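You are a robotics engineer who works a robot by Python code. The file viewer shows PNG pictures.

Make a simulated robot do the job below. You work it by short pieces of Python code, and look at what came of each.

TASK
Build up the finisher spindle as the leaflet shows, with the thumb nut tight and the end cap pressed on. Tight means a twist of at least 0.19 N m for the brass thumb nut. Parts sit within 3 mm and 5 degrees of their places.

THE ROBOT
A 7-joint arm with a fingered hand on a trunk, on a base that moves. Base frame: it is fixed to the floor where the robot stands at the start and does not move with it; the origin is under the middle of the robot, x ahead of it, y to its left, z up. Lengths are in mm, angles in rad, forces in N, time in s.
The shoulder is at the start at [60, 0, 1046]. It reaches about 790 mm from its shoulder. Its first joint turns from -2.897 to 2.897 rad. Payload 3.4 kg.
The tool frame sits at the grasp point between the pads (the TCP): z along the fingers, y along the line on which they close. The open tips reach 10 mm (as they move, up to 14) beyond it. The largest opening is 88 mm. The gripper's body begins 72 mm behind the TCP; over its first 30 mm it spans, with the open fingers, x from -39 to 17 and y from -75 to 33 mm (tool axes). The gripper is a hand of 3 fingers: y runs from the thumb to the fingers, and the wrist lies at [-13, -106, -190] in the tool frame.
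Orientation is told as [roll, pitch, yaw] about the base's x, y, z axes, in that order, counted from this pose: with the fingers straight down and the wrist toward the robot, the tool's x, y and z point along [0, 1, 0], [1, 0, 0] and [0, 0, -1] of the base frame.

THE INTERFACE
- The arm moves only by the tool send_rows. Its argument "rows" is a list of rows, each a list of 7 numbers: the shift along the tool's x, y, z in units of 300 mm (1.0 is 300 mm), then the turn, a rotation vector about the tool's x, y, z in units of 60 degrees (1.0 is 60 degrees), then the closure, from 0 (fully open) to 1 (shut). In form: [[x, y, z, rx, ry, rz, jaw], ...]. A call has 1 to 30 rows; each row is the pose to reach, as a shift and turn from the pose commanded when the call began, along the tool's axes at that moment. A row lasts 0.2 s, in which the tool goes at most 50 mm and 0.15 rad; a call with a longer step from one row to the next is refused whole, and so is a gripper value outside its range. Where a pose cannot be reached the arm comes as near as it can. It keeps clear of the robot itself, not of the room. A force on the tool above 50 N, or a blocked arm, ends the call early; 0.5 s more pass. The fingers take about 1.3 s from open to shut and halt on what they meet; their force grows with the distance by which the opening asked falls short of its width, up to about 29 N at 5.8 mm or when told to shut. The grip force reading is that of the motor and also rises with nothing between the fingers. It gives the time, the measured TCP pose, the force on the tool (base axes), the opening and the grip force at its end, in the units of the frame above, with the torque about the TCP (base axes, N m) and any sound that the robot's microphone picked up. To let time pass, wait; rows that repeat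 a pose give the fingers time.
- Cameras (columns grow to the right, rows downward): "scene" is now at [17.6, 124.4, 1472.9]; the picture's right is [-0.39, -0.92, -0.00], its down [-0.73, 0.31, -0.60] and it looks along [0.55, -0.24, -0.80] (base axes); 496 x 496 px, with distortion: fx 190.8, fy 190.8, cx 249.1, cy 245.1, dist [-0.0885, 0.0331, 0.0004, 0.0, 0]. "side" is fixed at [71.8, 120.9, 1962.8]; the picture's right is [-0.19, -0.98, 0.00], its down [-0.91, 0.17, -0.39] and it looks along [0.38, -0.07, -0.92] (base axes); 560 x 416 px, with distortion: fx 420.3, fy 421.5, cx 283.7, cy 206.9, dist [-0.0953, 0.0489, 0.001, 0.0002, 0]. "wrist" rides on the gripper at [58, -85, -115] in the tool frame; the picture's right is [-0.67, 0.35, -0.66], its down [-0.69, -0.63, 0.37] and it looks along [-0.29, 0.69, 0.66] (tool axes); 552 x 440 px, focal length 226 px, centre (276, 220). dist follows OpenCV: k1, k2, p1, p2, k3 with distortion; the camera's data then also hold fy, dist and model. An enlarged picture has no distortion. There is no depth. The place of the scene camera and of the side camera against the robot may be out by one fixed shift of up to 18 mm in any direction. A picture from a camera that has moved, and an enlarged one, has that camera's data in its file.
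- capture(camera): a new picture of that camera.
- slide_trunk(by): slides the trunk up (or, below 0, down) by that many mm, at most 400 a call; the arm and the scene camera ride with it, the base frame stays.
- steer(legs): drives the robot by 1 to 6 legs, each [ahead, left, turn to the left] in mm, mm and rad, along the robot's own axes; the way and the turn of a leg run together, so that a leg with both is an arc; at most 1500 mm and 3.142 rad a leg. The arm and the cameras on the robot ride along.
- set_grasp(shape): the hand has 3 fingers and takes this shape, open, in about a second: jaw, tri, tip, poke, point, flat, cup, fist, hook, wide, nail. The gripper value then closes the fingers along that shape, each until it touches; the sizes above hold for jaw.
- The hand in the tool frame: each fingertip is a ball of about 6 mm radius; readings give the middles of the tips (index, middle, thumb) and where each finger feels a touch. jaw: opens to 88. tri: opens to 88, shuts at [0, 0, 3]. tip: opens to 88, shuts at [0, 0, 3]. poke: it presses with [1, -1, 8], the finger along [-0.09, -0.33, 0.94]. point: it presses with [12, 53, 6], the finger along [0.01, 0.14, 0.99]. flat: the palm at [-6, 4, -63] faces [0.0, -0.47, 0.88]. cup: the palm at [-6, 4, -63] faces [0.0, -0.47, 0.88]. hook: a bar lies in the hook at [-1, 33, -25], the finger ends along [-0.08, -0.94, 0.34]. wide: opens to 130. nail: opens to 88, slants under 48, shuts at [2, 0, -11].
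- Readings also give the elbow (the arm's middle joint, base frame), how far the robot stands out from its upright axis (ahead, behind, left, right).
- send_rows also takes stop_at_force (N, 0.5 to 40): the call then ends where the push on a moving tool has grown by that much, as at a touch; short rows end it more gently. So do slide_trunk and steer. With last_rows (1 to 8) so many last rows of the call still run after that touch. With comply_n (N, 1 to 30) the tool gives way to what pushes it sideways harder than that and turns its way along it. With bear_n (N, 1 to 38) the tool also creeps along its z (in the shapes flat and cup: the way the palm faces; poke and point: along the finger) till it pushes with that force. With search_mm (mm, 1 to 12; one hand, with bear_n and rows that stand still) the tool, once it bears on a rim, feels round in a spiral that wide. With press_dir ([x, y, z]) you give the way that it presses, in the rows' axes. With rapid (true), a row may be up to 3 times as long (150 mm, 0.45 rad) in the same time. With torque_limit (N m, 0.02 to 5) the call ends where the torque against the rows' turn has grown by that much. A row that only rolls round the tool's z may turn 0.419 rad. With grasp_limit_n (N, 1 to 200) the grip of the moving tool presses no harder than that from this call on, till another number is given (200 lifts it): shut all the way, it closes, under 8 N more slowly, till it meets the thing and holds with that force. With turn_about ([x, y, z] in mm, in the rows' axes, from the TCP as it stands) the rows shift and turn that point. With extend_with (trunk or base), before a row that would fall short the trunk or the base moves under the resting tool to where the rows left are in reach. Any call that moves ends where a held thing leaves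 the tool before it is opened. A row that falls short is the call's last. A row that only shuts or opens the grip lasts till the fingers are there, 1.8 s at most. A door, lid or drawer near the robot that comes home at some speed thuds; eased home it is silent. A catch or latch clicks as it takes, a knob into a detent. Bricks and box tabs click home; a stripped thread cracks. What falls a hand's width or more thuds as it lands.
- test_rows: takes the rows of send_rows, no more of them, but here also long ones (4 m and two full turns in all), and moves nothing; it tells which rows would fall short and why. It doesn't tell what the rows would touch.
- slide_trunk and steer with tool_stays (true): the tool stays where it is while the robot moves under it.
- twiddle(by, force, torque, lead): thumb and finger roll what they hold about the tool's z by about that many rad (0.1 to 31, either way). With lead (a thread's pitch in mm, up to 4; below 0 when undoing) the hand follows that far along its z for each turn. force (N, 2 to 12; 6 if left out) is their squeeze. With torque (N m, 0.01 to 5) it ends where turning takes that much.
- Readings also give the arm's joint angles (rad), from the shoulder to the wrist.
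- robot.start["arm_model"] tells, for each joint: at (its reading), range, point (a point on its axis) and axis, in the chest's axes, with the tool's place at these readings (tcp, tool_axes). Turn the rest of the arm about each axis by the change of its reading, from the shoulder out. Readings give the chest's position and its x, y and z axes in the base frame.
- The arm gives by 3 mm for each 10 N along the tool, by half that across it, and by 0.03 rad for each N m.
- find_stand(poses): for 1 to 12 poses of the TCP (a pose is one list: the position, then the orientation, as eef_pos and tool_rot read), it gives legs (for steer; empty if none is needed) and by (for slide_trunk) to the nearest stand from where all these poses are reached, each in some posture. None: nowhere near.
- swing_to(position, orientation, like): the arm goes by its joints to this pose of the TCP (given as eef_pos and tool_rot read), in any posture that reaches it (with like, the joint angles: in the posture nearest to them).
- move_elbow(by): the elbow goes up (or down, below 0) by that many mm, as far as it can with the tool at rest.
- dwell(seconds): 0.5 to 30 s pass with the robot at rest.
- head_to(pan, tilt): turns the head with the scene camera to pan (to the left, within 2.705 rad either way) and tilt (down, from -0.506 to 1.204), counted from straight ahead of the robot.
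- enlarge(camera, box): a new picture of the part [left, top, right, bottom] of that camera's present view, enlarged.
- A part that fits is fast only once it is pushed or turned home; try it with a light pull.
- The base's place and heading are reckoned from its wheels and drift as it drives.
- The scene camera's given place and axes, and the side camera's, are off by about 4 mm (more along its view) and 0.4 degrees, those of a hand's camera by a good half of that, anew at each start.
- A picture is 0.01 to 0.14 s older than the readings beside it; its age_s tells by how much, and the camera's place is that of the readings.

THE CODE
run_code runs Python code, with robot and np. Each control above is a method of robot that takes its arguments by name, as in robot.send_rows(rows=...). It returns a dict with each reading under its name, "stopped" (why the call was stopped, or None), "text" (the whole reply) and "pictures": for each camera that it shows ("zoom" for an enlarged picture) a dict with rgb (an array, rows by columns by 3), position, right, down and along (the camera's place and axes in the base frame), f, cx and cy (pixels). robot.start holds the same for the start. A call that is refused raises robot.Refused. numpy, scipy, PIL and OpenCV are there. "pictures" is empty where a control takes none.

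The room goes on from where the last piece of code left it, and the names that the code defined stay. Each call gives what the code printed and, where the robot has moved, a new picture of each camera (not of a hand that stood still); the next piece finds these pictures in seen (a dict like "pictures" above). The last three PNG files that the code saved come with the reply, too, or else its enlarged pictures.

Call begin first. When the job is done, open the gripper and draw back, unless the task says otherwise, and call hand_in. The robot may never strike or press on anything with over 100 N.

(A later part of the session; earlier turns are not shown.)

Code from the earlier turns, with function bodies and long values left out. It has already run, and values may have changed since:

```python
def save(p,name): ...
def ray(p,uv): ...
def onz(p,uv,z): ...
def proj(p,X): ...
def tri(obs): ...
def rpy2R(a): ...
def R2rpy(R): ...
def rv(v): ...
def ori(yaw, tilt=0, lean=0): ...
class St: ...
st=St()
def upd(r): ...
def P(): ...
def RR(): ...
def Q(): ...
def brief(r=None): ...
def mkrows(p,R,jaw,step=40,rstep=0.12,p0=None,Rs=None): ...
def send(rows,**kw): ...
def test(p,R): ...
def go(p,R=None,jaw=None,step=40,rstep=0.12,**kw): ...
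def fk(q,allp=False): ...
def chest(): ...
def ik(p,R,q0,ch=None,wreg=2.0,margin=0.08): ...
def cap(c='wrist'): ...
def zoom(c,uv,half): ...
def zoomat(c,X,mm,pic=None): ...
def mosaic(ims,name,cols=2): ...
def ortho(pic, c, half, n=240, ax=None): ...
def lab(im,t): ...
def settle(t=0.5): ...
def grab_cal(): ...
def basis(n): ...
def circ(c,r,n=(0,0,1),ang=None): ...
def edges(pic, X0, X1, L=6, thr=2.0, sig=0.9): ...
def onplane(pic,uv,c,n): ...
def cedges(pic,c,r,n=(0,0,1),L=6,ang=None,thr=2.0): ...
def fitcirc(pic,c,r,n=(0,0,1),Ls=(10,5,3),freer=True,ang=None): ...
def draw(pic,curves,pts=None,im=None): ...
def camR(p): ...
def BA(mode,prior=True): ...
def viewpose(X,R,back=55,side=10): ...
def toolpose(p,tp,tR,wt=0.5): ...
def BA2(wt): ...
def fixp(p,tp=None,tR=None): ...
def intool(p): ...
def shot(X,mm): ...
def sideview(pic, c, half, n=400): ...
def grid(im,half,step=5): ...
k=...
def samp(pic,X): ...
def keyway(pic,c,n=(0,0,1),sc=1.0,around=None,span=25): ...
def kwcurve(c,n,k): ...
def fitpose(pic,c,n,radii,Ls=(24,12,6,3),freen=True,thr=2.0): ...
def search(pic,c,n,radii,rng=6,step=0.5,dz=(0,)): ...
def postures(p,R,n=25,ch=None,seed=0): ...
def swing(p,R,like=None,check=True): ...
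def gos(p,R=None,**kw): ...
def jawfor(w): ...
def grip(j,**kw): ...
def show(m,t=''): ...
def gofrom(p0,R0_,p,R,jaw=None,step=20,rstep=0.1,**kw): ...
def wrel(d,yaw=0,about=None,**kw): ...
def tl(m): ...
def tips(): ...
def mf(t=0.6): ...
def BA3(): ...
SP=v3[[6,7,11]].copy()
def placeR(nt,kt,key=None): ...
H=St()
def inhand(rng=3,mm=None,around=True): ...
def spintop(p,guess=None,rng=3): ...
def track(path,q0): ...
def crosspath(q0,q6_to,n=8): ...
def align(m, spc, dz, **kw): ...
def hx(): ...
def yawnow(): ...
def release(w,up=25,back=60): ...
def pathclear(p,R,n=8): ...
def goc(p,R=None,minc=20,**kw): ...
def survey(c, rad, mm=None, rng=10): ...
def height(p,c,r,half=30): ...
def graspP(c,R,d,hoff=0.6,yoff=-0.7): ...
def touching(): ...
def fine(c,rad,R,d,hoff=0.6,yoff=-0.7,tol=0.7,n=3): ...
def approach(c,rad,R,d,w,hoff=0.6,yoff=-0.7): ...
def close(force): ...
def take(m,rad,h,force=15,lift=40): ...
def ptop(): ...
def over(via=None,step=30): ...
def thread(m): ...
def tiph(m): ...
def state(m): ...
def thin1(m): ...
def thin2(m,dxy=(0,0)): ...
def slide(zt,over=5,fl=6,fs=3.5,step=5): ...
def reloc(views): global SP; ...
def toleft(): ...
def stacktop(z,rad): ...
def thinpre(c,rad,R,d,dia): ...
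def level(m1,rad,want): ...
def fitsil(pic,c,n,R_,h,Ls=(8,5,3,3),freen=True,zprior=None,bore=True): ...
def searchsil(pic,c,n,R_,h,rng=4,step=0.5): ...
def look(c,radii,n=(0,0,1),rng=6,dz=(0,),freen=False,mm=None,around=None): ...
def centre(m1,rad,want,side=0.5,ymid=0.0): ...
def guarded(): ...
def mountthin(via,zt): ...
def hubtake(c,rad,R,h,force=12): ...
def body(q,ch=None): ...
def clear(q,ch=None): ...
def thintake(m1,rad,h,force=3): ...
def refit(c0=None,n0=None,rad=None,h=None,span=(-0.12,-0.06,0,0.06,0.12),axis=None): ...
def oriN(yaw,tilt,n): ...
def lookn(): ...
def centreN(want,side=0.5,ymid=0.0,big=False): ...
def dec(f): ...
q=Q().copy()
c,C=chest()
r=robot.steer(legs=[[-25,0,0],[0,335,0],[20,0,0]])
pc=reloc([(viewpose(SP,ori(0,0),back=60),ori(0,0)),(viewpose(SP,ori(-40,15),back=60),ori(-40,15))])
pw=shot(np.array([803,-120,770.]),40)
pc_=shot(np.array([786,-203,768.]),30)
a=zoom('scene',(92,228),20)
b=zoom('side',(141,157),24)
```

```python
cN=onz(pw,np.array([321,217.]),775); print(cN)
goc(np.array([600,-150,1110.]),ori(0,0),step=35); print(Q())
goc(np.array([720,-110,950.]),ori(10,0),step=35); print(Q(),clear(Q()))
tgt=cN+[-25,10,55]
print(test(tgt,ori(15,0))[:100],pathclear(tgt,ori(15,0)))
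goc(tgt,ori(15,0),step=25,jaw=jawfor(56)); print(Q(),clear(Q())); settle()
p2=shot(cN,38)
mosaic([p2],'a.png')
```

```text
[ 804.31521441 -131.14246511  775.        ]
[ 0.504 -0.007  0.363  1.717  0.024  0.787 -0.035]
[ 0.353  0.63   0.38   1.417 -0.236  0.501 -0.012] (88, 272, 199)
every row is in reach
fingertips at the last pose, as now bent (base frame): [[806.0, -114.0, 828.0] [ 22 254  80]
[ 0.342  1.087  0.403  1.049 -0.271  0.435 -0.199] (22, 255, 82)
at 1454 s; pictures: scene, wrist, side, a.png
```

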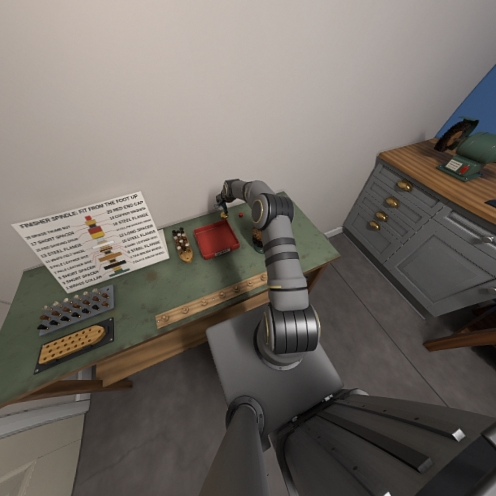

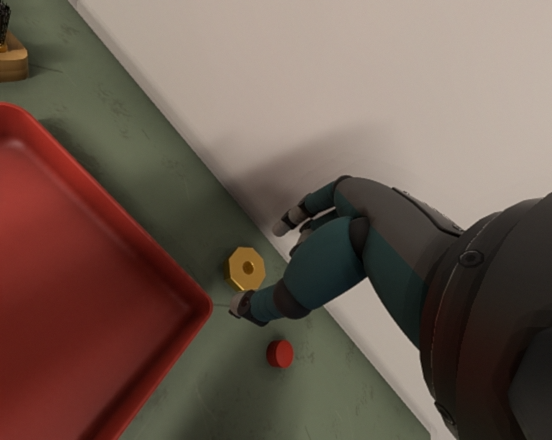

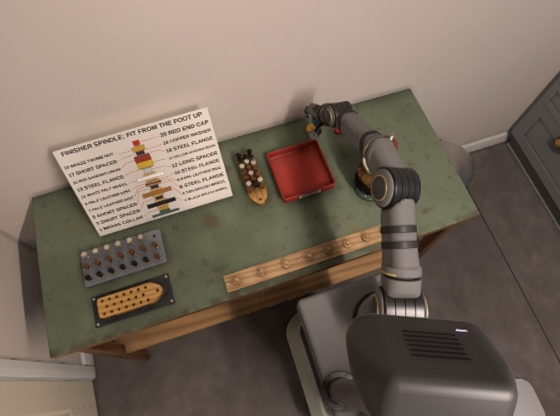

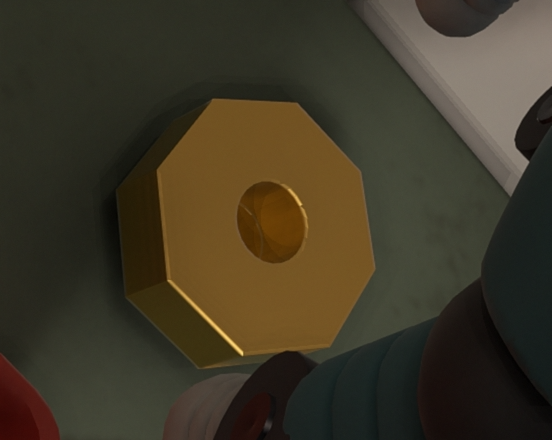

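```python
X=tri([(pw,np.array([321,217.])),(p2,np.array([272.5,222.]))]); print('tri',X)
top=[(211,99),(298,102),(361,171),(375,267),(331,347),(243,356),(167,281),(157,170)]
bot={7:(116,191),6:(125,296),5:(199,368)}
from scipy.optimize import least_squares
def octa(x,z): 
    a=x[3]-np.arange(8)*np.pi/4
    return np.c_[x[0]+x[2]*np.cos(a),x[1]+x[2]*np.sin(a),np.full(8,z)]
def res(x):
    T=octa(x,x[4]); B=octa(x,759.7)
    e=[np.array(proj(p2,T[i])).ravel()-top[i] for i in range(8)]+[np.array(proj(p2,B[i])).ravel()-bot[i] for i in bot]
    return np.concatenate(e)
best=min((least_squares(res,[804,-131,22,a,776]) for a in np.arange(0,6.28,0.785)),key=lambda s:s.cost)
x=best.x; print(x[:3],np.degrees(x[3]),x[4],np.abs(best.fun).max(),'AF',2*x[2]*np.cos(np.pi/8),'flat normals',(np.degrees(x[3])+22.5)%45)
pf=cap('wrist')
for uv,z in [((211,303),790),((203,290),790),((190,325),790),((100,190),790),((250,218),759.7),((350,335),759.7),((280,352),775)]: print(uv,onz(pf,np.array(uv,float),z).round(0))
print(tri([(pw,np.array([300,338.])),(pf,np.array([209,300.]))]))
```

```text
tri (array([ 803.5407765 , -131.24824137,  775.75651576]), array([0.2, 0.2]))
[ 805.93111589 -132.01612621   21.60955491] 77.69832542894238 771.9091422954787 2.1806953979625803 AF 39.92925098258474 flat normals 10.198325428942383
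(211, 303) [ 750. -127.  790.]
(203, 290) [ 751. -116.  790.]
(190, 325) [ 731. -127.  790.]
(100, 190) [737. -27. 790.]
(250, 218) [856. -95. 760.]
(350, 335) [ 885. -295.  760.]
(280, 352) [ 780. -205.  775.]
(array([ 758.50749044, -128.18962401,  772.86563064]), array([0.5, 0.5]))
at 1454 s; pictures: none, as the robot has not moved
```

```python
topw=[(284,172),(342,169),(388,193),(394,231),(359,263),(300,268),(251,243),(245,202)]
botw={3:(394,250),4:(359,283),5:(300,288),6:(253,261)}
def res2(x):
    T=octa(x,x[4]); B=octa(x,x[5])
    e=[np.array(proj(p2,T[i])).ravel()-top[i] for i in range(8)]+[np.array(proj(p2,B[i])).ravel()-bot[i] for i in bot]
    e+=[np.array(proj(pw,T[(i+k)%8])).ravel()-topw[i] for i in range(8)]+[np.array(proj(pw,B[(i+k)%8])).ravel()-botw[i] for i in botw]
    return np.concatenate(e)
out=[]
for k in range(8):
    s=least_squares(res2,[*x,759.7]); out.append((s.cost,k,s.x))
out.sort(key=lambda o:o[0]); print(out[0][0],out[0][1],out[0][2],np.degrees(out[0][2][3]))
cN=np.array([804,-131.3,775.7])
for y,t in [(-35,0),(10,0),(-35,10)]:
    R=ori(y,t); print(y,t,test(cN+[0,0,-3],R).split('fingertips')[0][:250],pathclear(cN+[0,0,-3],R))
```

```text
32.91441168156449 1 [ 803.51623816 -131.17618811   21.17971989    1.35378459  775.37471096
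  763.51715785] 77.56614345403374
-35 0 every row is in reach
 [ 30 211  22]
10 0 every row is in reach
 [  9 252  22]
-35 10 every row is in reach
 [ 25 223  22]
at 1454 s; pictures: scene, wrist, side
```

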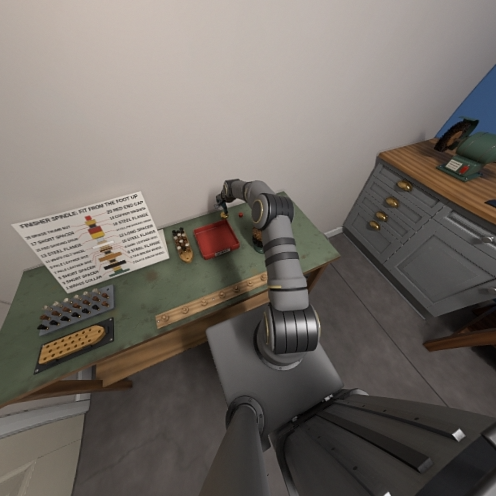

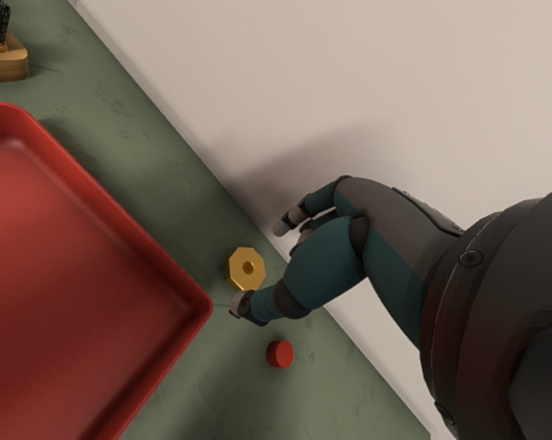

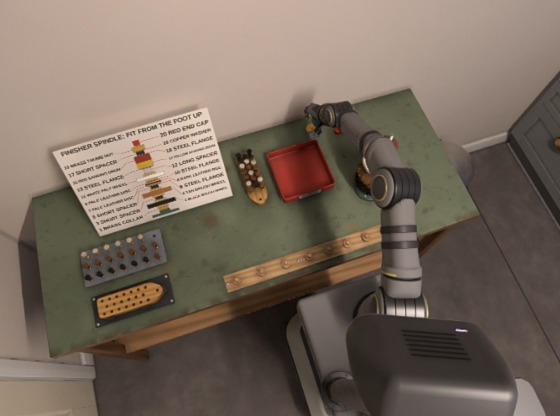

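```python
dec(edges); dec(fitpose); dec(samp); dec(draw)
R=ori(-35,0)
goc(cN+[-8,4,45],R,step=25,rstep=0.08,minc=15); print(Q(),clear(Q()))
goc(cN+[0,0,18],R,step=10,minc=15,jaw=jawfor(52)); print(Q(),clear(Q())); settle()
p3=shot(cN,36)
A0=np.radians(77.57)
def octc(c,a,n=(0,0,1),Rr=21.18,m=12):
    e1,e2=basis(np.array(n,float)); an=a+np.arange(9)*np.pi/4
    V=np.array(c)+Rr*(np.cos(an)[:,None]*e1+np.sin(an)[:,None]*e2)
    return np.concatenate([V[i]+(V[i+1]-V[i])*np.linspace(0,1,m,endpoint=False)[:,None] for i in range(8)])
print(basis(np.array([0,0,1.])))
mosaic([draw(p3,[octc(cN,A0),circ(cN,6)])],'a.png')
```

```text
proj pic, X0 ()2 ->u0; proj pic, X1 ()2 ->u1, u1; u0 - ->d, d; np .linalg .norm|self d 1 True ('axis', 'keepdims') ()3 /= ->d; np .stack|self d None None build_slic 1 build_tupl [] unary_nega d None None build_slic 0 build_tupl [] build_list 1 ()2 ->t;
np .arange|self L unary_nega 3 - L 3.01 + 0.25 ()3 ->s; np .sqrt|self pic 'rgb' [] .astype|self np .float32 ()1 ()1 11 * ->img;
0 ->pr;
(-1.2, 0, 1.2) get_iter for_iter ->o;
u0, o t * + None None build_slic None build_tupl [] s None None None build_slic None build_tupl [] d None None build_slic None build_tupl [] * + ->U;
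pr cv2 .remap|self img, U (Ellipsis, 0) [] PO - .astype|self np .float32 ()1 U (Ellipsis, 1) [] PO - .astype|self np .float32 ()1 cv2 .INTER_LINEAR cv2 .BORDER_REPLICATE ('borderMode',) ()5 3 / + ->pr; jump_backw
end_for
np .linalg .norm|self ndi .gaussian_filter1d pr, sig 4 * 1 1 ('axis', 'order') ()4 2 ('axis',) ()2 4 * ->g;
g np .abs|self s ()1 L <= None [] * ->g, g; 1 0.35 s, L / 2 ** * - None [] * .argmax|self 1 ()1 ->k; g np .arange|self len k ()1 ()1 k build_tupl [] ->gm;
u0, s k [] None None build_slic None build_tupl [] d * + ->uv; img .shape None 2 binary_sli unpack_seq ->H; ->W;
gm thr > np .abs|self s k [] ()1 L 0.3 - < & uv None None build_slic 0 build_tupl [] 2 > & uv None None build_slic 0 build_tupl [] W 2 - < & uv None None build_slic 1 build_tupl [] 2 > & uv None None build_slic 1 build_tupl [] H 2 - < & ->ok;
uv ok gm build_tupl return_val
make_cell make_cell make_cell make_cell make_cell make_cell make_cell make_cell make_cell
np .array|self c float ()2 ->c; np .array|self n float ()2 ->n;
enumerate Ls ()1 get_iter for_iter unpack_seq ->it; ->L;
radii get_iter r build_list get_iter for_iter ->r; cedges pic c r n L, thr ('thr',) ()6 list_appen jump_backw end_for ->r; ->E; basis n ()1 unpack_seq ->a; ->b; np .linalg .norm|self c pic 'position' [] - ()1 pic 'f' [] / ->px;
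E a b c freen it n pic radii build_tupl <code object f at 0x55872f8cd690, file " make_funct set_functi ->f;
np .zeros|self 5 ()1 ->v;
max 1 L 4 / ()2 0.7 build_tupl get_iter for_iter ->fs; least_squares f, v 'cauchy' px, fs * build_list (1, 1, 1, 0.05, 0.05) list_exten ('loss', 'f_scale', 'x_scale') ()5 ->s, s; .x ->v; jump_backw end_for
c v None 3 binary_sli + ->c; n v 3 [] a * + v 4 [] b * + ->n; n np .linalg .norm|self n ()1 /= ->n; jump_backw
end_for
c n np .sum|self np .abs|self s .fun None -5 binary_sli ()1 px < ()1 90 len radii ()1 * / np .concatenate|self E ()1 build_tupl return_val
->r; reraise
proj pic, X .reshape|self -1 3 ()2 ()2 ->u; np .sqrt|self pic 'rgb' [] .astype|self np .float32 ()1 ()1 11 * ->img;
np .stack|self range 3 ()1 get_iter k build_list get_iter for_iter ->k; ndi .map_coordinates|self img Ellipsis k build_tupl [] u None None build_slic 1 build_tupl [] PO - u None None build_slic 0 build_tupl [] PO - build_list 1 'nearest' ('order', 'mode') ()4 list_appen jump_backw end_for ->k; 1 ()2 .reshape|self X .shape ()1 return_val ->k; reraise
im pop_jump_i pic 'rgb' [] jump_forwa im .copy|self ()0 ->im;
curves get_iter for_iter ->X;
proj pic np .array|self X ()1 .reshape|self -1 3 ()2 ()2 get_iter for_iter ->u;
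np .all|self np .abs|self u ()1 5000 < ()1 to_bool pop_jump_i jump_backw cv2 .circle|self im int u 0 [] ()1 int u 1 [] ()1 build_tupl 0 (0, 255, 0) -1 ()5 jump_backw
end_for jump_backw
end_for
pts pop_jump_i
pts get_iter for_iter ->u; cv2 .circle|self im int u 0 [] ()1 int u 1 [] ()1 build_tupl 0 (255, 0, 255) -1 ()5 jump_backw end_for
im return_val
[-0.147  1.262 -0.325  0.721 -0.223  0.73   0.974] (97, 204, 72)
[-0.113  1.391 -0.323  0.565 -0.222  0.759  0.974] (86, 211, 44)
(array([1., 0., 0.]), array([0., 1., 0.]))
at 1458 s; pictures: scene, wrist, side, a.png
```

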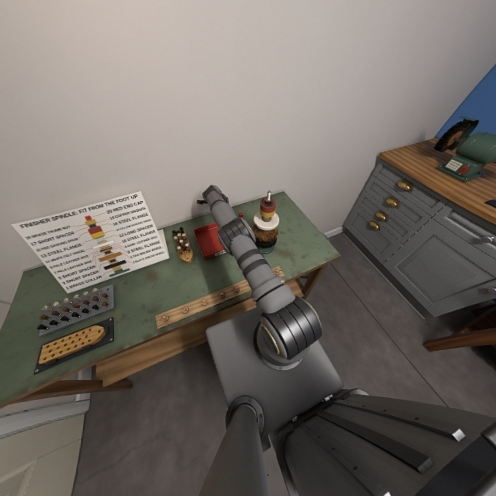

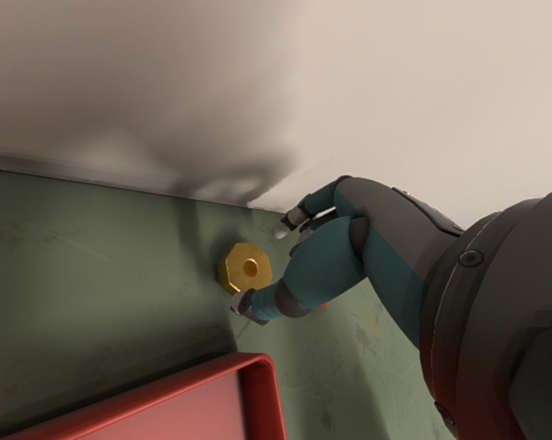

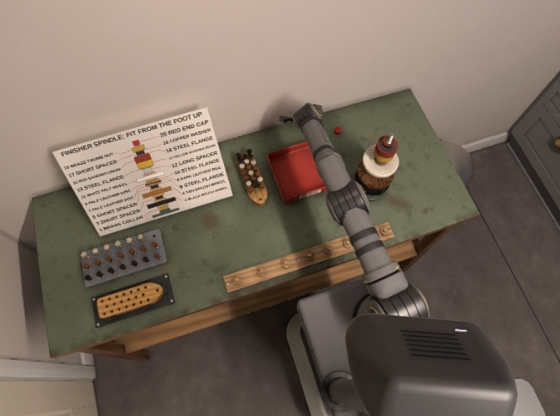

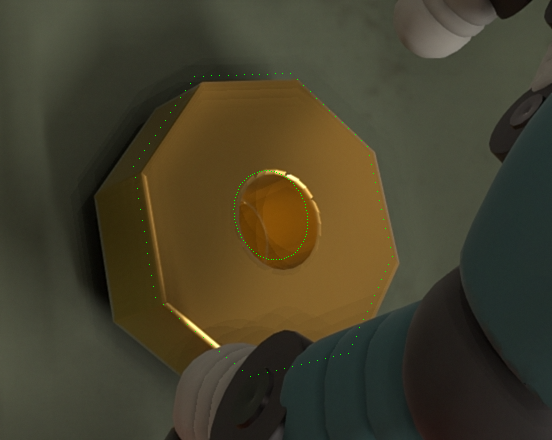

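```python
class NUT: R=21.18; rh=6.6; h=12.0
def nutmodel(c,n,k,cam,rh=None,Rr=None):
    Rr=Rr or NUT.R; rh=rh or NUT.rh
    n=n/np.linalg.norm(n); e1=k-n*(k@n); e1/=np.linalg.norm(e1); e2=np.cross(n,e1)
    an=np.arange(9)*np.pi/4; V=c+Rr*(np.cos(an)[:,None]*e1+np.sin(an)[:,None]*e2)
    X=[];Tn=[];s=np.linspace(0.12,0.88,9)[:,None]
    for i in range(8):
        d=V[i+1]-V[i]; X.append(V[i]+d*s); Tn.append(np.tile(d/np.linalg.norm(d),(9,1)))
    a=np.linspace(0,2*np.pi,30,endpoint=False)[:,None]
    X.append(c+rh*(np.cos(a)*e1+np.sin(a)*e2)); Tn.append(-np.sin(a)*e1+np.cos(a)*e2)
    for i in cam:
        d=V[i+1]-V[i]; X.append(V[i]+d*s-n*NUT.h); Tn.append(np.tile(d/np.linalg.norm(d),(9,1)))
    return np.concatenate(X),np.concatenate(Tn)
def nutfit(pic,c,n,k,Ls=(12,8,5,3,3),freen=True,freer=False):
    c=np.array(c,float);n=np.array(n,float);k=np.array(k,float); rh=NUT.rh
    for L in Ls:
        e1=k-n*(k@n); e1/=np.linalg.norm(e1); e2=np.cross(n,e1)
        v=pic['position']-c; v/=np.linalg.norm(v)
        vis=[i for i in range(8) if (np.cos((i+.5)*np.pi/4)*e1+np.sin((i+.5)*np.pi/4)*e2)@v>0.2]
        X,Tn=nutmodel(c,n,k,vis,rh); u0=proj(pic,X); t=proj(pic,X+Tn*0.3)-u0; t/=np.linalg.norm(t,axis=1,keepdims=True); nn=np.c_[-t[:,1],t[:,0]]
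        Nw=np.cross(Tn,(X-pic['position'])); Nw/=np.linalg.norm(Nw,axis=1,keepdims=True)
        uv,ok,gm=edges(pic,X,X+Nw*0.3,L=L,thr=1.5)
        def f(x):
            Rx=rv(x[3:6]); X2,_=nutmodel(c+x[:3],Rx@n,Rx@k,vis,rh+x[6])
            r=((proj(pic,X2)-uv)*nn).sum(1)[ok]
            w=np.cross(x[3:6],n)
            return np.r_[r,w*(3 if freen else 3000),x[6]*(0.1 if freer else 300),x[:3]*0.05]
        x=np.zeros(7)
        for fs in (max(1,L/4),0.7): x=least_squares(f,x,loss='cauchy',f_scale=fs,x_scale=[1,1,1,.05,.05,.05,1]).x
        Rx=rv(x[3:6]); c=c+x[:3]; n=Rx@n; k=Rx@k; rh+=x[6]
    r=f(x)[:-7]; return c,n,k,(np.abs(r)<1).sum()/len(X),rh,vis
def nutlook(c,n,k,freen=True,freer=False,multi=True):
    p=shot(c,36); out=[]
    offs=[(0,0,0)]+([(1.5,0,0),(-1.5,0,0),(0,1.5,0),(0,-1.5,0),(0,0,1.5),(0,0,-1.5)] if multi else [])
    for o in offs: out.append(nutfit(p,np.array(c)+o,n,k,freen=freen,freer=freer))
    out.sort(key=lambda o:-o[3]); c,n,k,fr,rh,vis=out[0]
    X,_=nutmodel(c,n,k,vis,rh)
    q=dict(p); q['rgb']=(255*(p['rgb']/255.)**0.7).astype(np.uint8)
    return dict(c=c,n=n,k=k,ang=np.degrees(np.arctan2(k[1],k[0]))%360,fr=fr,ks=rh,p=p,im=draw(q,[X]))
Z=np.array([0,0,1.])
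m=nutlook(cN,Z,np.array([np.cos(A0),np.sin(A0),0]),freen=False,freer=True); show(m); state(m)
mosaic([m['im']],'a.png')
```

```text
c [ 802.95 -131.77  776.69] n [ 0. -0.  1.] key 77.3 fit 0.82 6.4
51.4 0.1 None [[-0.4, 32.1, 2.9], [0.1, -32.6, 2.2]]
    tips above top [14.9 15.5]  side [0.3 0.8]  y [ 33.  -31.7]
at 1458 s; pictures: a.png
```

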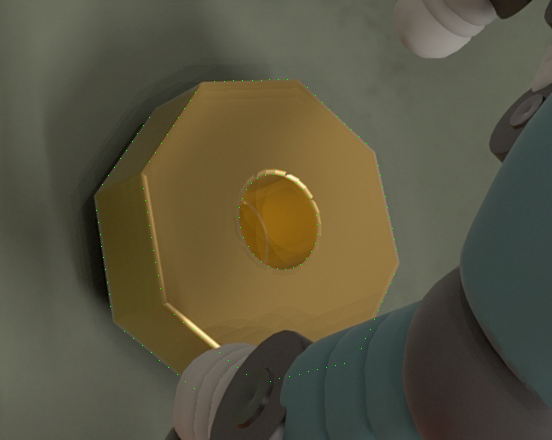

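```python
NUT.rh=6.4
def nfine(m,R,d,n=3,tol=0.7):
    for i in range(n+1):
        e=graspP(m['c'],R,d,0.0,0.0)-m['p']['tp']; print('err',e.round(2),st.r.get('touch'))
        if np.linalg.norm(e)<tol or i==n: return m
        r=wrel(e*(1 if np.linalg.norm(e)>3 else 0.9),step=3,stop_at_force=3); f=mf(); print(f,r['stopped'])
        m=nutlook(m['c'],Z,m['k'],freen=False)
        assert m['fr']>0.45 and not r['stopped']
grip(jawfor(48),grasp_limit_n=6); settle()
m=nutlook(m['c'],Z,m['k'],freen=False)
m0=nfine(m,RR(),2.8); show(m0); state(m0); print(np.degrees(R2rpy(RR())),Q())
mosaic([m0['im']],'a.png')
```

```text
err [ -1.11  -0.09 -20.58] None
[-0.11 -0.24 -0.12] None
err [-1.03  0.16  0.2 ] None
[0.   0.   0.17] None
err [0.07 0.04 0.53] None
 c [ 802.29 -131.47  776.87] n [ 0. -0.  1.] key 77.2 fit 0.74 6.4
47.0 0.0 None [[-0.3, 29.2, 3.4], [-0.4, -30.6, 1.8]]
    tips above top [-6.7 -5.2]  side [-0.4 -0.5]  y [ 29.2 -30.6]
[ -0.22918312   0.         -34.9504255 ] [-0.11   1.445 -0.328  0.532 -0.223  0.742  0.993]
at 1463 s; pictures: scene, wrist, side, a.png
```

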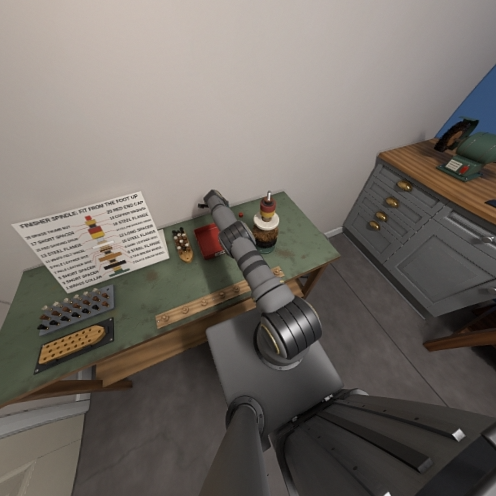

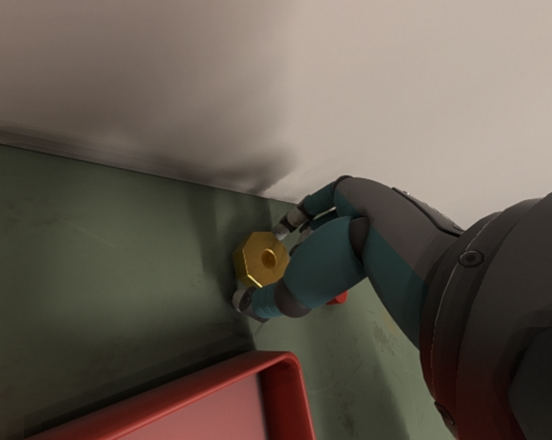

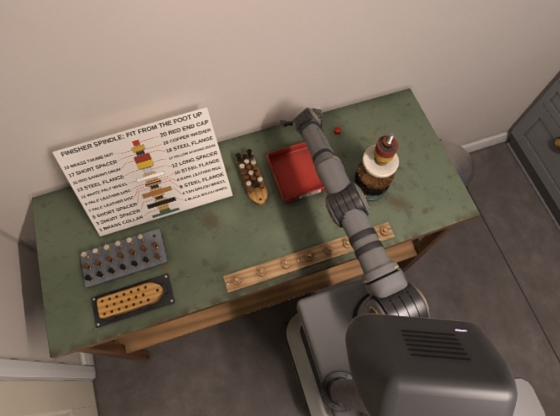

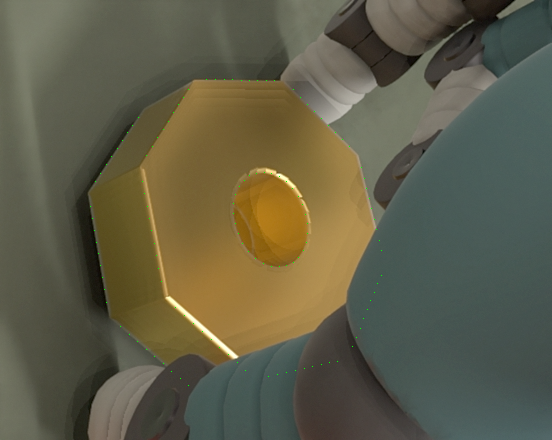

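```python
def nuthand():
    Rr=RR(); m=nutlook(P()+Rr@H.ct,Rr@H.nt,Rr@H.kt); H.ct,H.nt,H.kt=tl(m); return m
H.ct,H.nt,H.kt=tl(m0); H.h=16
f0=mf(1.0)
close(8); m=nuthand(); show(m); state(m); print(H.ct,H.nt); ims=[m['im']]
r=wrel([0,0,8],step=2); print(mf(1.5),f0); m=nuthand(); show(m); state(m); print(H.ct,H.nt)
print(mf(2.5)); m=nuthand(); show(m); state(m); print(H.ct,H.nt); ims.append(m['im'])
mosaic(ims,'a.png')
```

```text
grip [ 0.44 -0.01  0.02] 32.5 7.8 [[-0.4, 18.1, 3.9], None, [-0.8, -21.1, 2.2]]
 c [ 802.21 -131.26  777.27] n [ 0.01  -0.008  1.   ] key 76.9 fit 0.74 6.4
32.5 7.8 [[-0.4, 18.1, 3.9], None, [-0.8, -21.1, 2.2]] [[-0.1, 22.0, 4.5], [-0.1, -25.0, 2.1]]
    tips above top [-8.  -6.3]  side [-0.3 -0.3]  y [ 22.2 -24.8]
[ 0.19076519 -0.24763304 -3.86293   ] [-0.00377632  0.01442146 -0.99988577]
[-0.2   0.09 -1.43] [-0.07  0.08  0.26]
 c [ 802.64 -130.8   784.85] n [ 0.027 -0.005  1.   ] key 76.6 fit 0.72 6.4
32.2 8.0 [[0.4, 17.9, 4.0], None, [0.2, -21.4, 1.2]] [[-0.1, 22.0, 4.5], [-0.1, -25.0, 2.1]]
    tips above top [-7.6 -6.4]  side [-0.3 -0.3]  y [ 22.2 -24.8]
[ 0.27619368 -0.21829146 -3.66950455] [ 0.00848568  0.02501896 -0.99965678]
[ 0.06 -0.04 -1.1 ]
 c [ 802.53 -131.02  784.87] n [ 0.029 -0.002  1.   ] key 77.4 fit 0.73 6.4
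32.1 7.8 [[0.2, 18.7, 4.3], None, [0.5, -21.0, 1.9]] [[-0.1, 22.0, 4.5], [-0.1, -25.0, 2.1]]
    tips above top [-7.6 -6.4]  side [-0.  -0.1]  y [ 22.2 -24.8]
[ 0.03522859 -0.18732718 -3.68985522] [ 0.01240154  0.02527442 -0.99968273]
at 1471 s; pictures: scene, wrist, side, a.png
```

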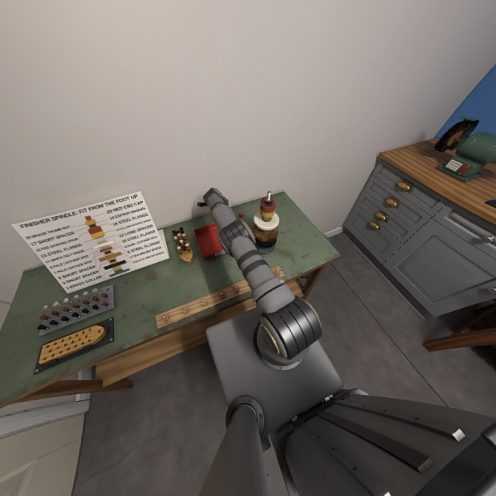

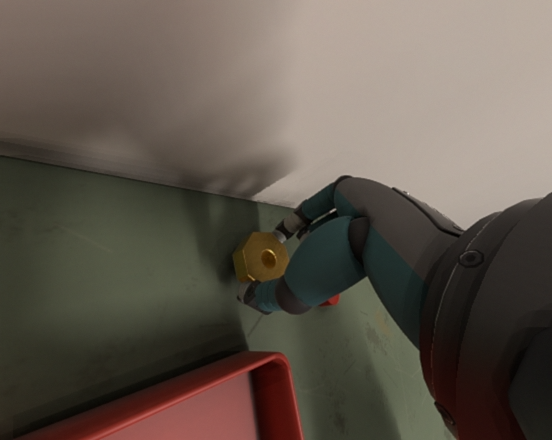

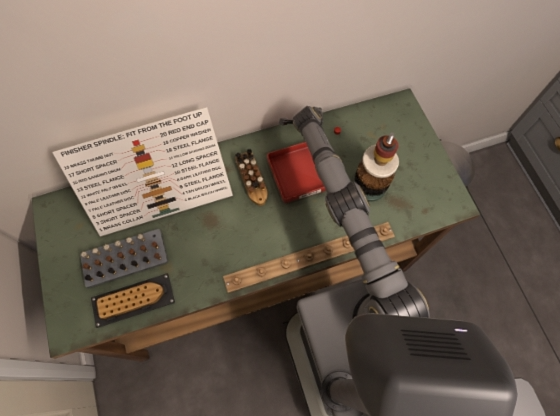

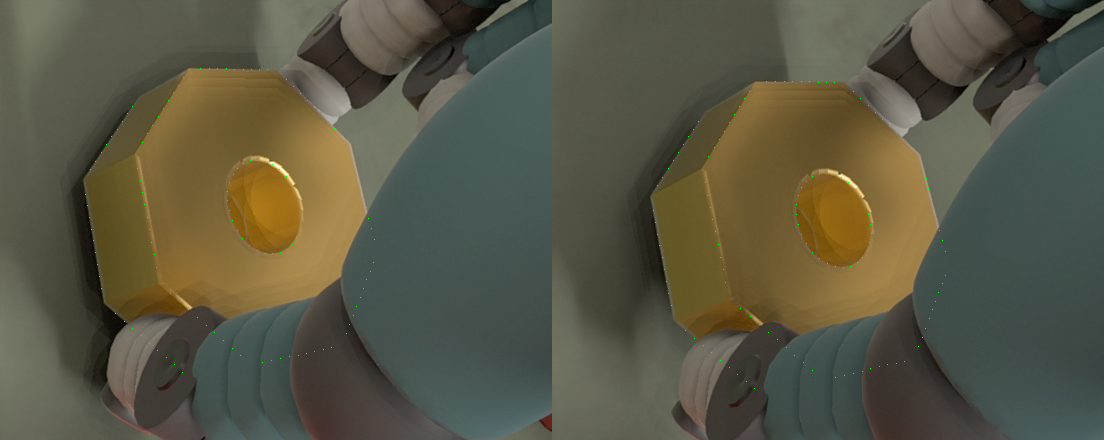

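```python
r=wrel([-12,4,40],step=8,stop_at_force=5); assert not r['stopped']
for p,R in [((750,-110,900),ori(-30,0)),((680,-120,1020),ori(-20,0)),((610,-180,1110),ori(-10,0))]:
    goc(np.array(p,float),R,step=22,rstep=0.06); print(Q(),clear(Q()),st.r['width'])
goc(SP+[0,0,16+22-3.7],ori(-5,0),step=15); settle()
m=nuthand(); show(m); state(m); print(H.ct,H.nt,Q(),st.r["joints allow a turn about the tool's z of"])
mosaic([m['im']],'a.png')
```

```text
[-0.276  0.855 -0.356  1.213 -0.271  0.621  0.923] (136, 192, 150) 32.1
[-0.244  0.377 -0.288  1.539 -0.262  0.675  0.627] (130, 274, 223) 32.1
[-0.094  0.023 -0.271  1.677 -0.086  0.799  0.15 ] (98, 406, 223) 31.7
 c [ 568.46 -261.72 1097.53] n [0.024 0.036 0.999] key 107.0 fit 0.57 6.4
31.7 7.4 [[0.5, 17.7, 3.9], None, [-0.3, -21.7, 2.3]] [[-0.1, 22.0, 4.5], [-0.5, -25.2, 2.1]]
    tips above top [-6.6 -5.2]  side [ 0.1 -0.4]  y [ 21.4 -25.8]
Traceback (most recent call last):
  File "code173", line 5, in <module>
    m=nuthand(); show(m); state(m); print(H.ct,H.nt,Q(),st.r["joints allow a turn about the tool's z of"])
                                                        ~~~~^^^^^^^^^^^^^^^^^^^^^^^^^^^^^^^^^^^^^^^^^^^^^
KeyError: "joints allow a turn about the tool's z of"
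at 1480 s; pictures: scene, wrist, side, 2496_zoom.png
```

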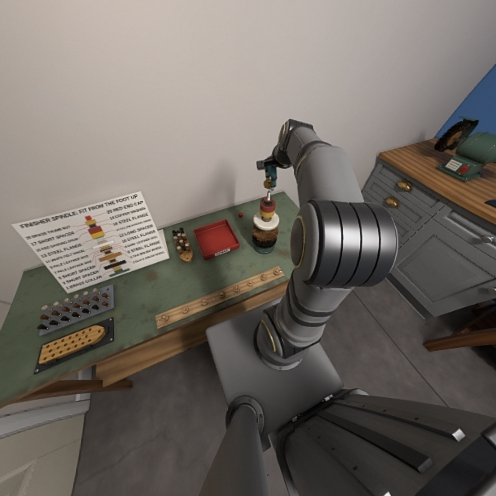

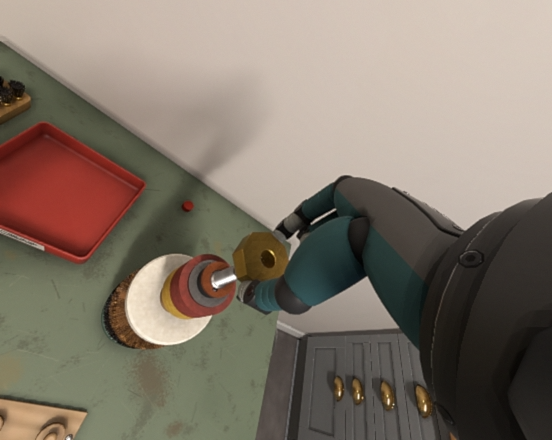

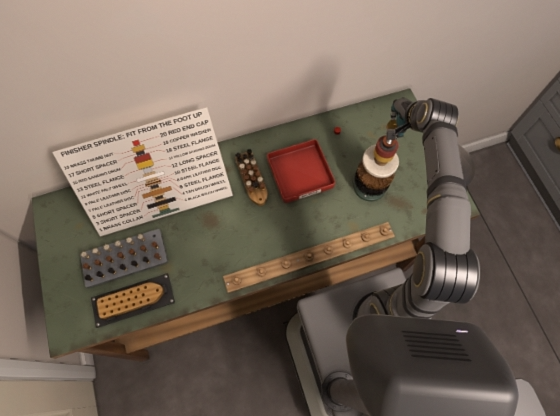

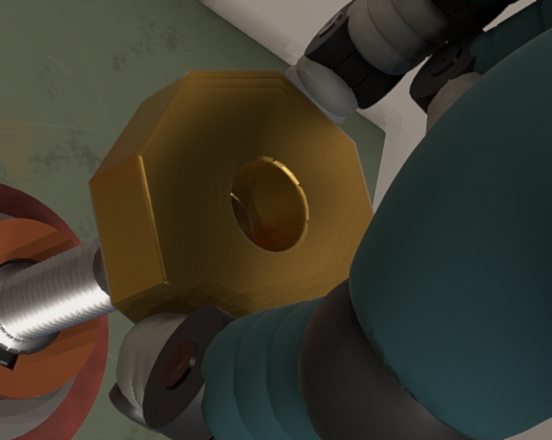

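```python
print(Q(),P(),np.degrees(R2rpy(RR())))
ims=[]
for i in range(2):
    m=nuthand(); show(m); print(H.ct.round(2),H.nt.round(3))
ims.append(m['im'])
cwz=np.r_[SP[:2],1029.7]
p=shot(cwz,30)
c,r_,fr,uv=fitcirc(p,cwz,15.45,Ls=(14,8,4,3),freer=True); print('washer',c-cwz,r_,fr)
ims.append(draw(p,[circ(cwz,15.45),circ(cwz+[0,0,10],6),circ(cwz+[0,0,20],6),circ(SP,5)]))
mosaic(ims,'a.png')
```

```text
[ 0.028 -0.059 -0.414  1.813  0.183  0.763 -0.344] [ 567.5 -261.9 1094.8] [ 0.          0.11459156 -5.0420286 ]
 c [ 568.39 -261.71 1097.58] n [0.023 0.03  0.999] key 106.7 fit 0.63 6.4
[ 0.06  0.53 -2.6 ] [ 0.032  0.02  -0.999]
 c [ 568.35 -261.64 1097.65] n [0.025 0.037 0.999] key 106.6 fit 0.62 6.4
[ 0.13  0.48 -2.67] [ 0.039  0.021 -0.999]
washer [-0.00353255  1.62686028  0.        ] 15.467670898909892 0.9285714285714286
at 1480 s; pictures: a.png
```

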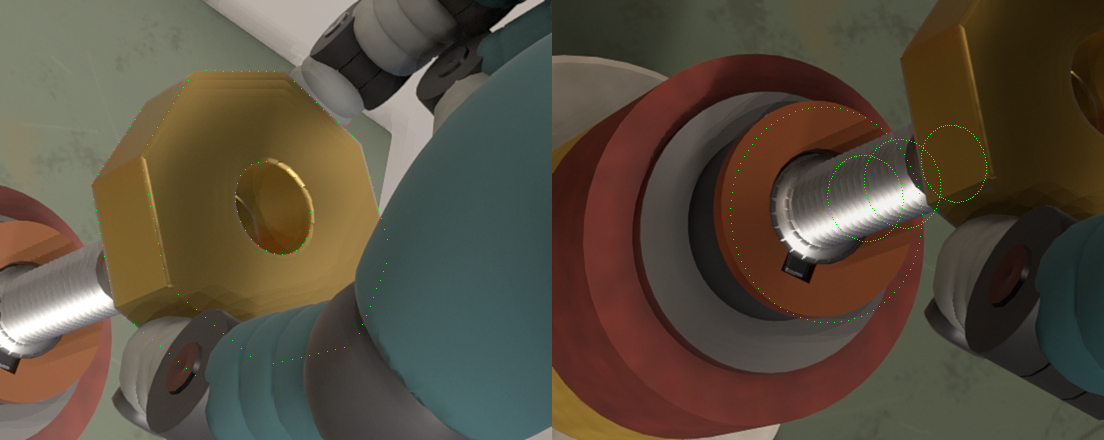

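```python
def levelR(R,nt):
    n=R@nt; ax=np.cross(n,Z); return rv(ax)@R
H.nt=np.array([0.034,0.021,-0.999]); H.nt/=np.linalg.norm(H.nt)
R=levelR(ori(50,0),H.nt)
for y in (50,0,-50,-90): print(y,test(SP+[0,0,12],ori(y,0))[:40].replace('\n','|'))
goc(SP+[0,0,16+20]-R@H.ct,R,step=15,rstep=0.08); settle()
def rel():
    m=nuthand(); cwz=np.r_[SP[:2],1029.7]; p=shot(cwz,30)
    c,r_,fr,uv=fitcirc(p,cwz,15.45,Ls=(14,8,4,3),freer=True)
    cb=m['c']-m['n']*16
    show(m); print('   hand',H.ct.round(2),H.nt.round(3),'washer',(c-cwz).round(2),round(r_,2),round(fr,2),'nut bottom - axis',(cb-np.r_[c[:2],SP[2]]).round(2))
    m['cw']=c; m['e']=cb-np.r_[c[:2],SP[2]]; m['im2']=draw(p,[circ(c,r_)]); m['frw']=fr; return m
m=rel(); print(Q()); mosaic([m['im'],m['im2']],'a.png')
```

```text
50 every row is in reach|fingertips at the 
0 every row is in reach|fingertips at the 
-50 every row is in reach|fingertips at the 
-90 every row is in reach|fingertips at the 
 c [ 569.72 -264.46 1098.4 ] n [ 0.022 -0.02   1.   ] key 162.1 fit 0.69 6.4
   hand [-0.42  1.18 -1.73] [ 0.002  0.019 -1.   ] washer [0.67 1.66 0.  ] 15.51 0.89 nut bottom - axis [ 0.59 -2.4  20.1 ]
[ 0.257  0.305 -0.473  1.415  0.81   1.45  -1.56 ]
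at 1484 s; pictures: scene, wrist, side, a.png
```

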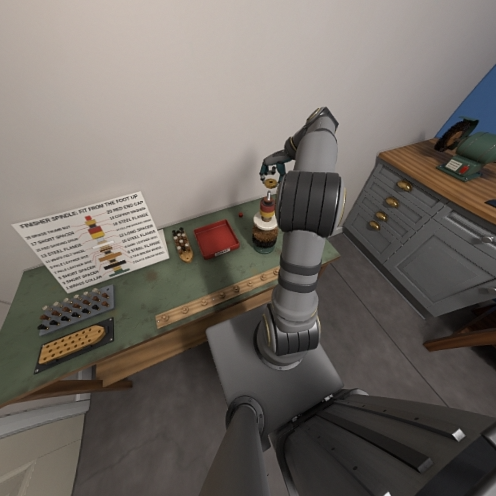

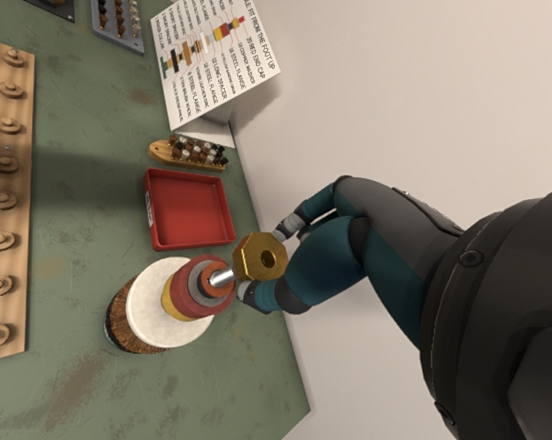

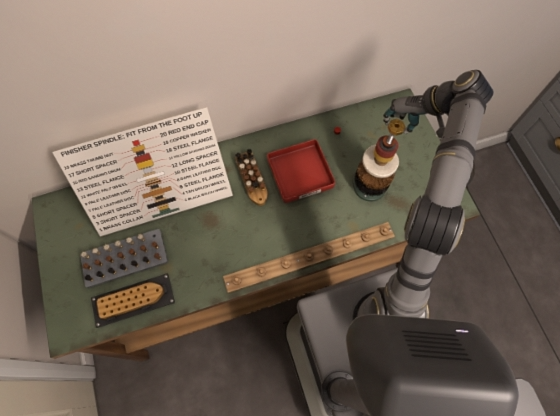

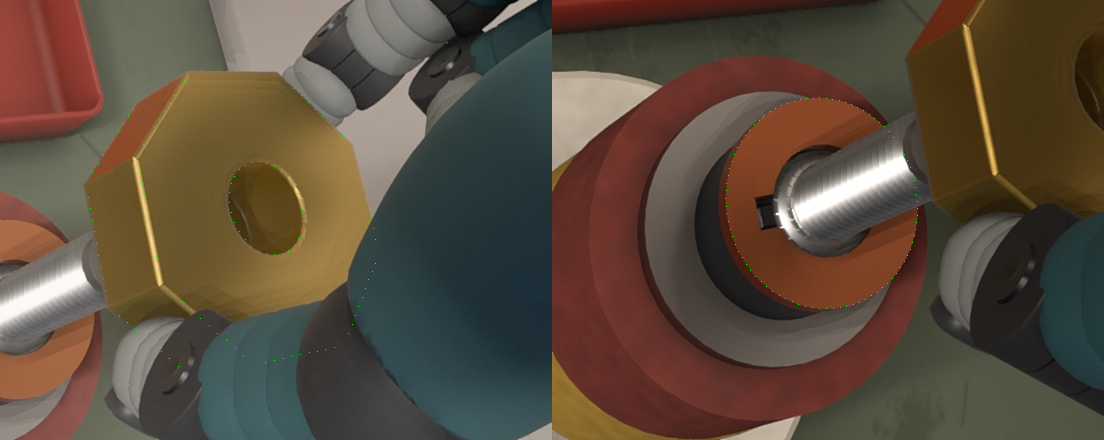

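```python
CT=np.array([-0.1,0.1,-3.2]); NT=np.array([0.012,0.022,-1.]); NT/=np.linalg.norm(NT)
def rel2():
    cwz=np.r_[SP[:2],1029.7]; p=shot(cwz,30)
    c,r_,fr,uv=fitcirc(p,cwz,15.45,Ls=(14,8,4,3),freer=True)
    cb=p['tp']+p['tR']@(CT-NT*16); e=cb-np.r_[c[:2],SP[2]]
    print('washer',(c-cwz).round(2),round(r_,2),round(fr,2),'nut bottom - axis',e.round(2),'n',(p['tR']@NT).round(3))
    return e,draw(p,[circ(c,r_)]),fr
e,im,fr=rel2()
R=levelR(RR(),NT)
dp=np.array([-e[0],-e[1],5-e[2]])+RR()@(CT-NT*16)-R@(CT-NT*16)
r=gofrom(P(),RR(),P()+dp,R,step=4,stop_at_force=3); print(r['stopped'],mf())
e,im,fr=rel2()
mosaic([im,zoom('wrist',(250,265),50)],'a.png')
```

```text
washer [0.67 1.66 0.  ] 15.51 0.91 nut bottom - axis [-0.23 -3.21 21.55] n [ 0.016 -0.011  1.   ]
None [ 0.26 -0.03 -1.53]
washer [0.07 0.8  0.  ] 15.51 0.88 nut bottom - axis [-0.27 -0.1   5.24] n [-0.001  0.005  1.   ]
at 1486 s; pictures: scene, wrist, side, a.png
```

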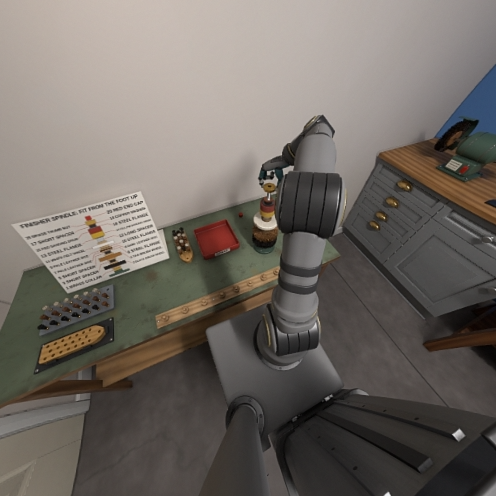

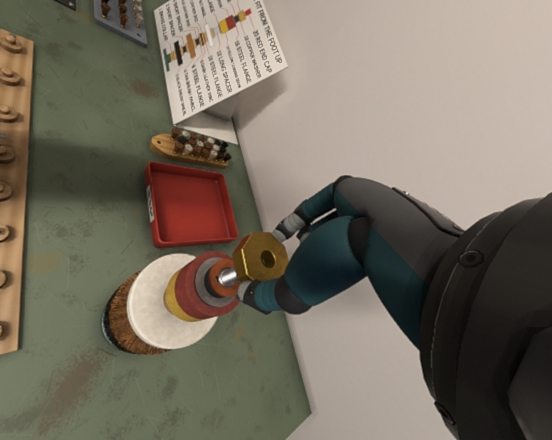

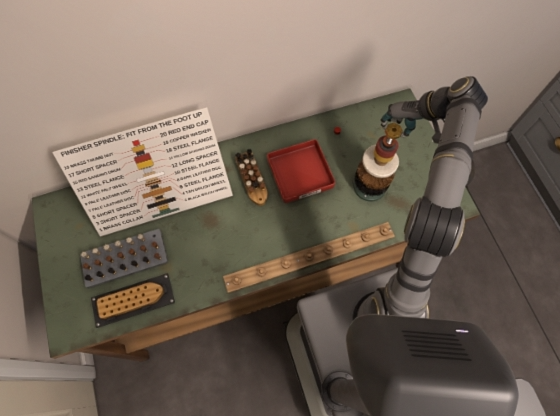

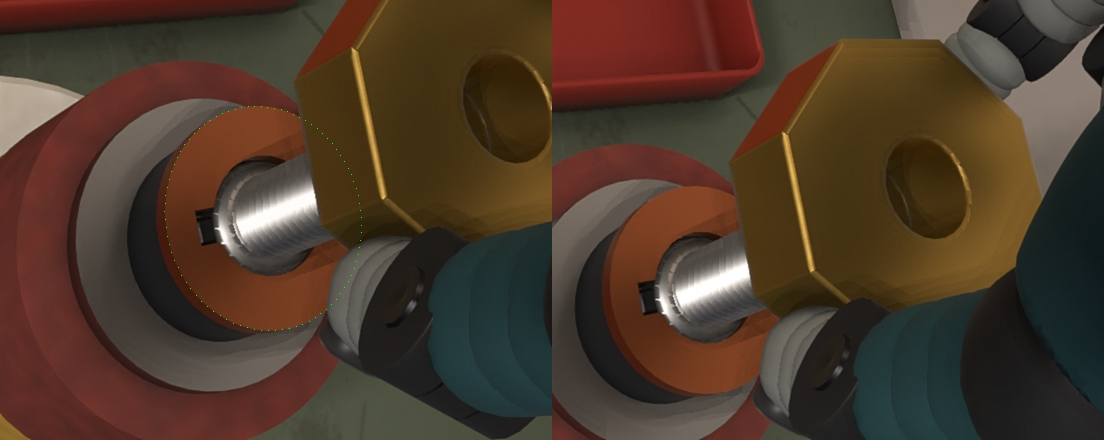

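```python
r=wrel([0.2,0,-13],step=0.6,stop_at_force=3); print(r['stopped'],mf(),st.r['torque'],st.r.get('touch'))
print(r['text'][:600])
e,im,fr=rel2(); m=nuthand(); show(m); print(H.ct.round(2),H.nt.round(3))
mosaic([im,m['im']],'a.png')
```

```text
None [ 0.27 -0.54 -1.25] [-0.01, 0.0, 0.01] [[0.1, 18.3, 3.3], None, [0.0, -21.3, 3.0]]
time: 1490.9
eef_pos: [568.4, -261.2, 1066.9]
tool_rot: [0.007, -0.019, 0.878]
contact_force: [-0.3, 0.2, -1.5]
torque: [0.0, 0.01, -0.01]
width: 31.9
grasp_force: 7.8
shape: tip
fingertips: [[-0.1, 22.0, 4.5], [-7.9, -2.1, -49.8], [-0.5, -25.2, 2.1]]
touch: [[0.6, 18.1, 4.5], -, [-0.1, -21.4, 1.6]]
joint angles: [0.246, 0.293, -0.459, 1.525, 0.813, 1.354, -1.632]
elbow: [252.0, -182.4, 1288.2]
joints allow a turn about the tool's z of: [3.316, -1.047]
trunk travel left (down, up): [-521.0, 69.0]
robot x, y, heading: [89.0, -156.0, 0.111]
stands out: [501.0, 270.0, 280.0, 300.0]
chest position
washer [-1.28  0.75  0.  ] 15.24 0.75 nut bottom - axis [ 1.74  0.78 -8.76] n [-0.001  0.005  1.   ]
 c [ 568.88 -261.29 1068.41] n [-0.041  0.019  0.999] key 162.6 fit 0.69 6.4
[-0.03  0.68 -2.05] [ 0.052  0.007 -0.999]
at 1492 s; pictures: scene, wrist, side, a.png
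```

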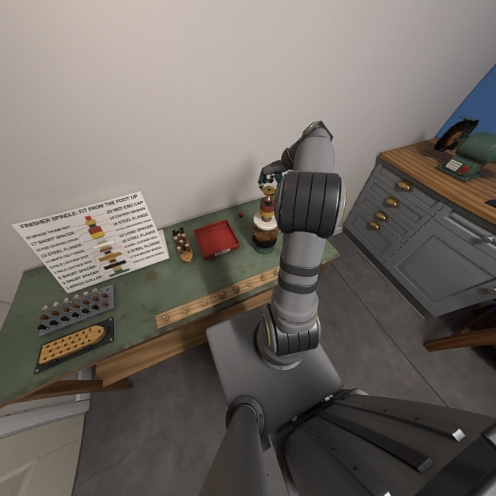

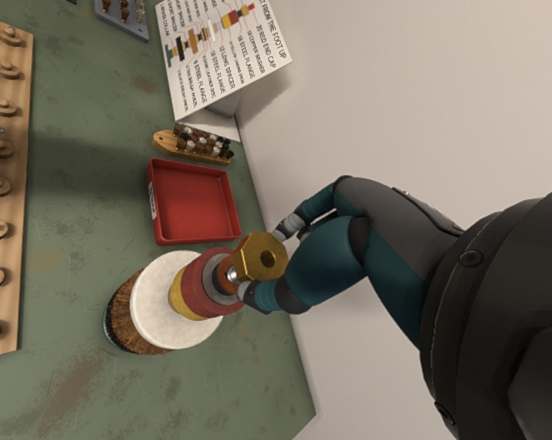

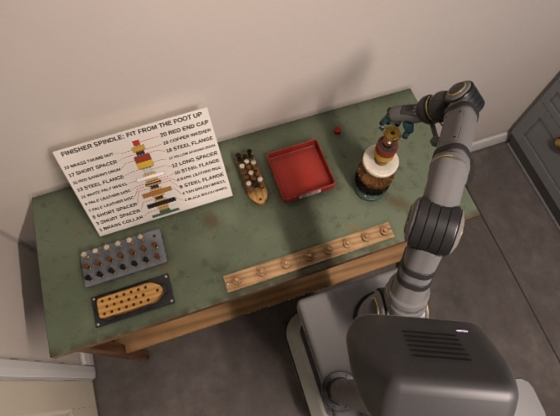

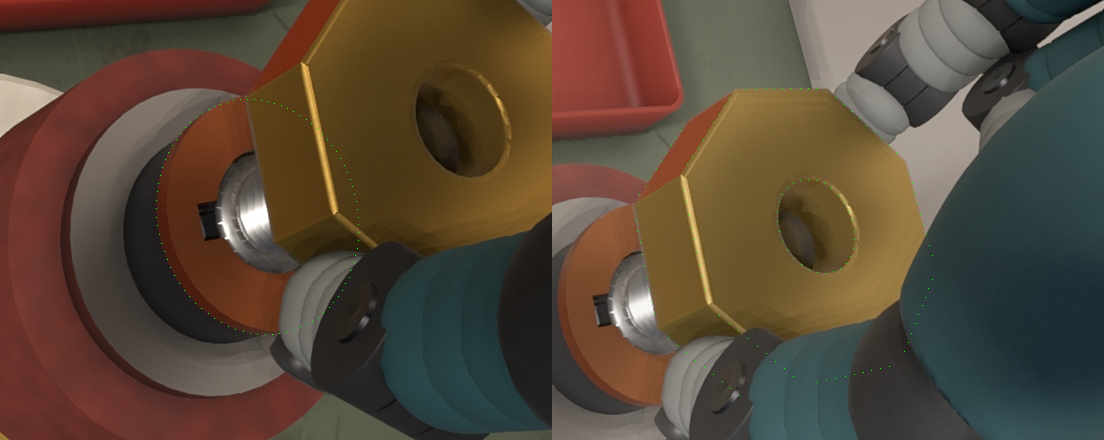

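```python
r=wrel([0,0,-12],step=0.6,stop_at_force=2.5); print(r['stopped'],mf(),st.r['torque'],st.r.get('touch'),P())
m=nuthand(); show(m); print(H.ct.round(2),H.nt.round(3))
mosaic([m['im'],zoom('wrist',(250,265),50)],'a.png')
```

```text
None [ 0.98 -0.45 -0.68] [0.03, 0.03, 0.01] [[0.1, 17.7, 3.5], None, [0.6, -21.0, 2.1]] [ 568.  -261.1 1054.6]
 c [ 568.85 -261.21 1056.13] n [-0.007 -0.012  1.   ] key 162.7 fit 0.6 6.2
[-0.59  0.89 -1.77] [ 0.007  0.005 -1.   ]
at 1497 s; pictures: scene, wrist, side, a.png
```

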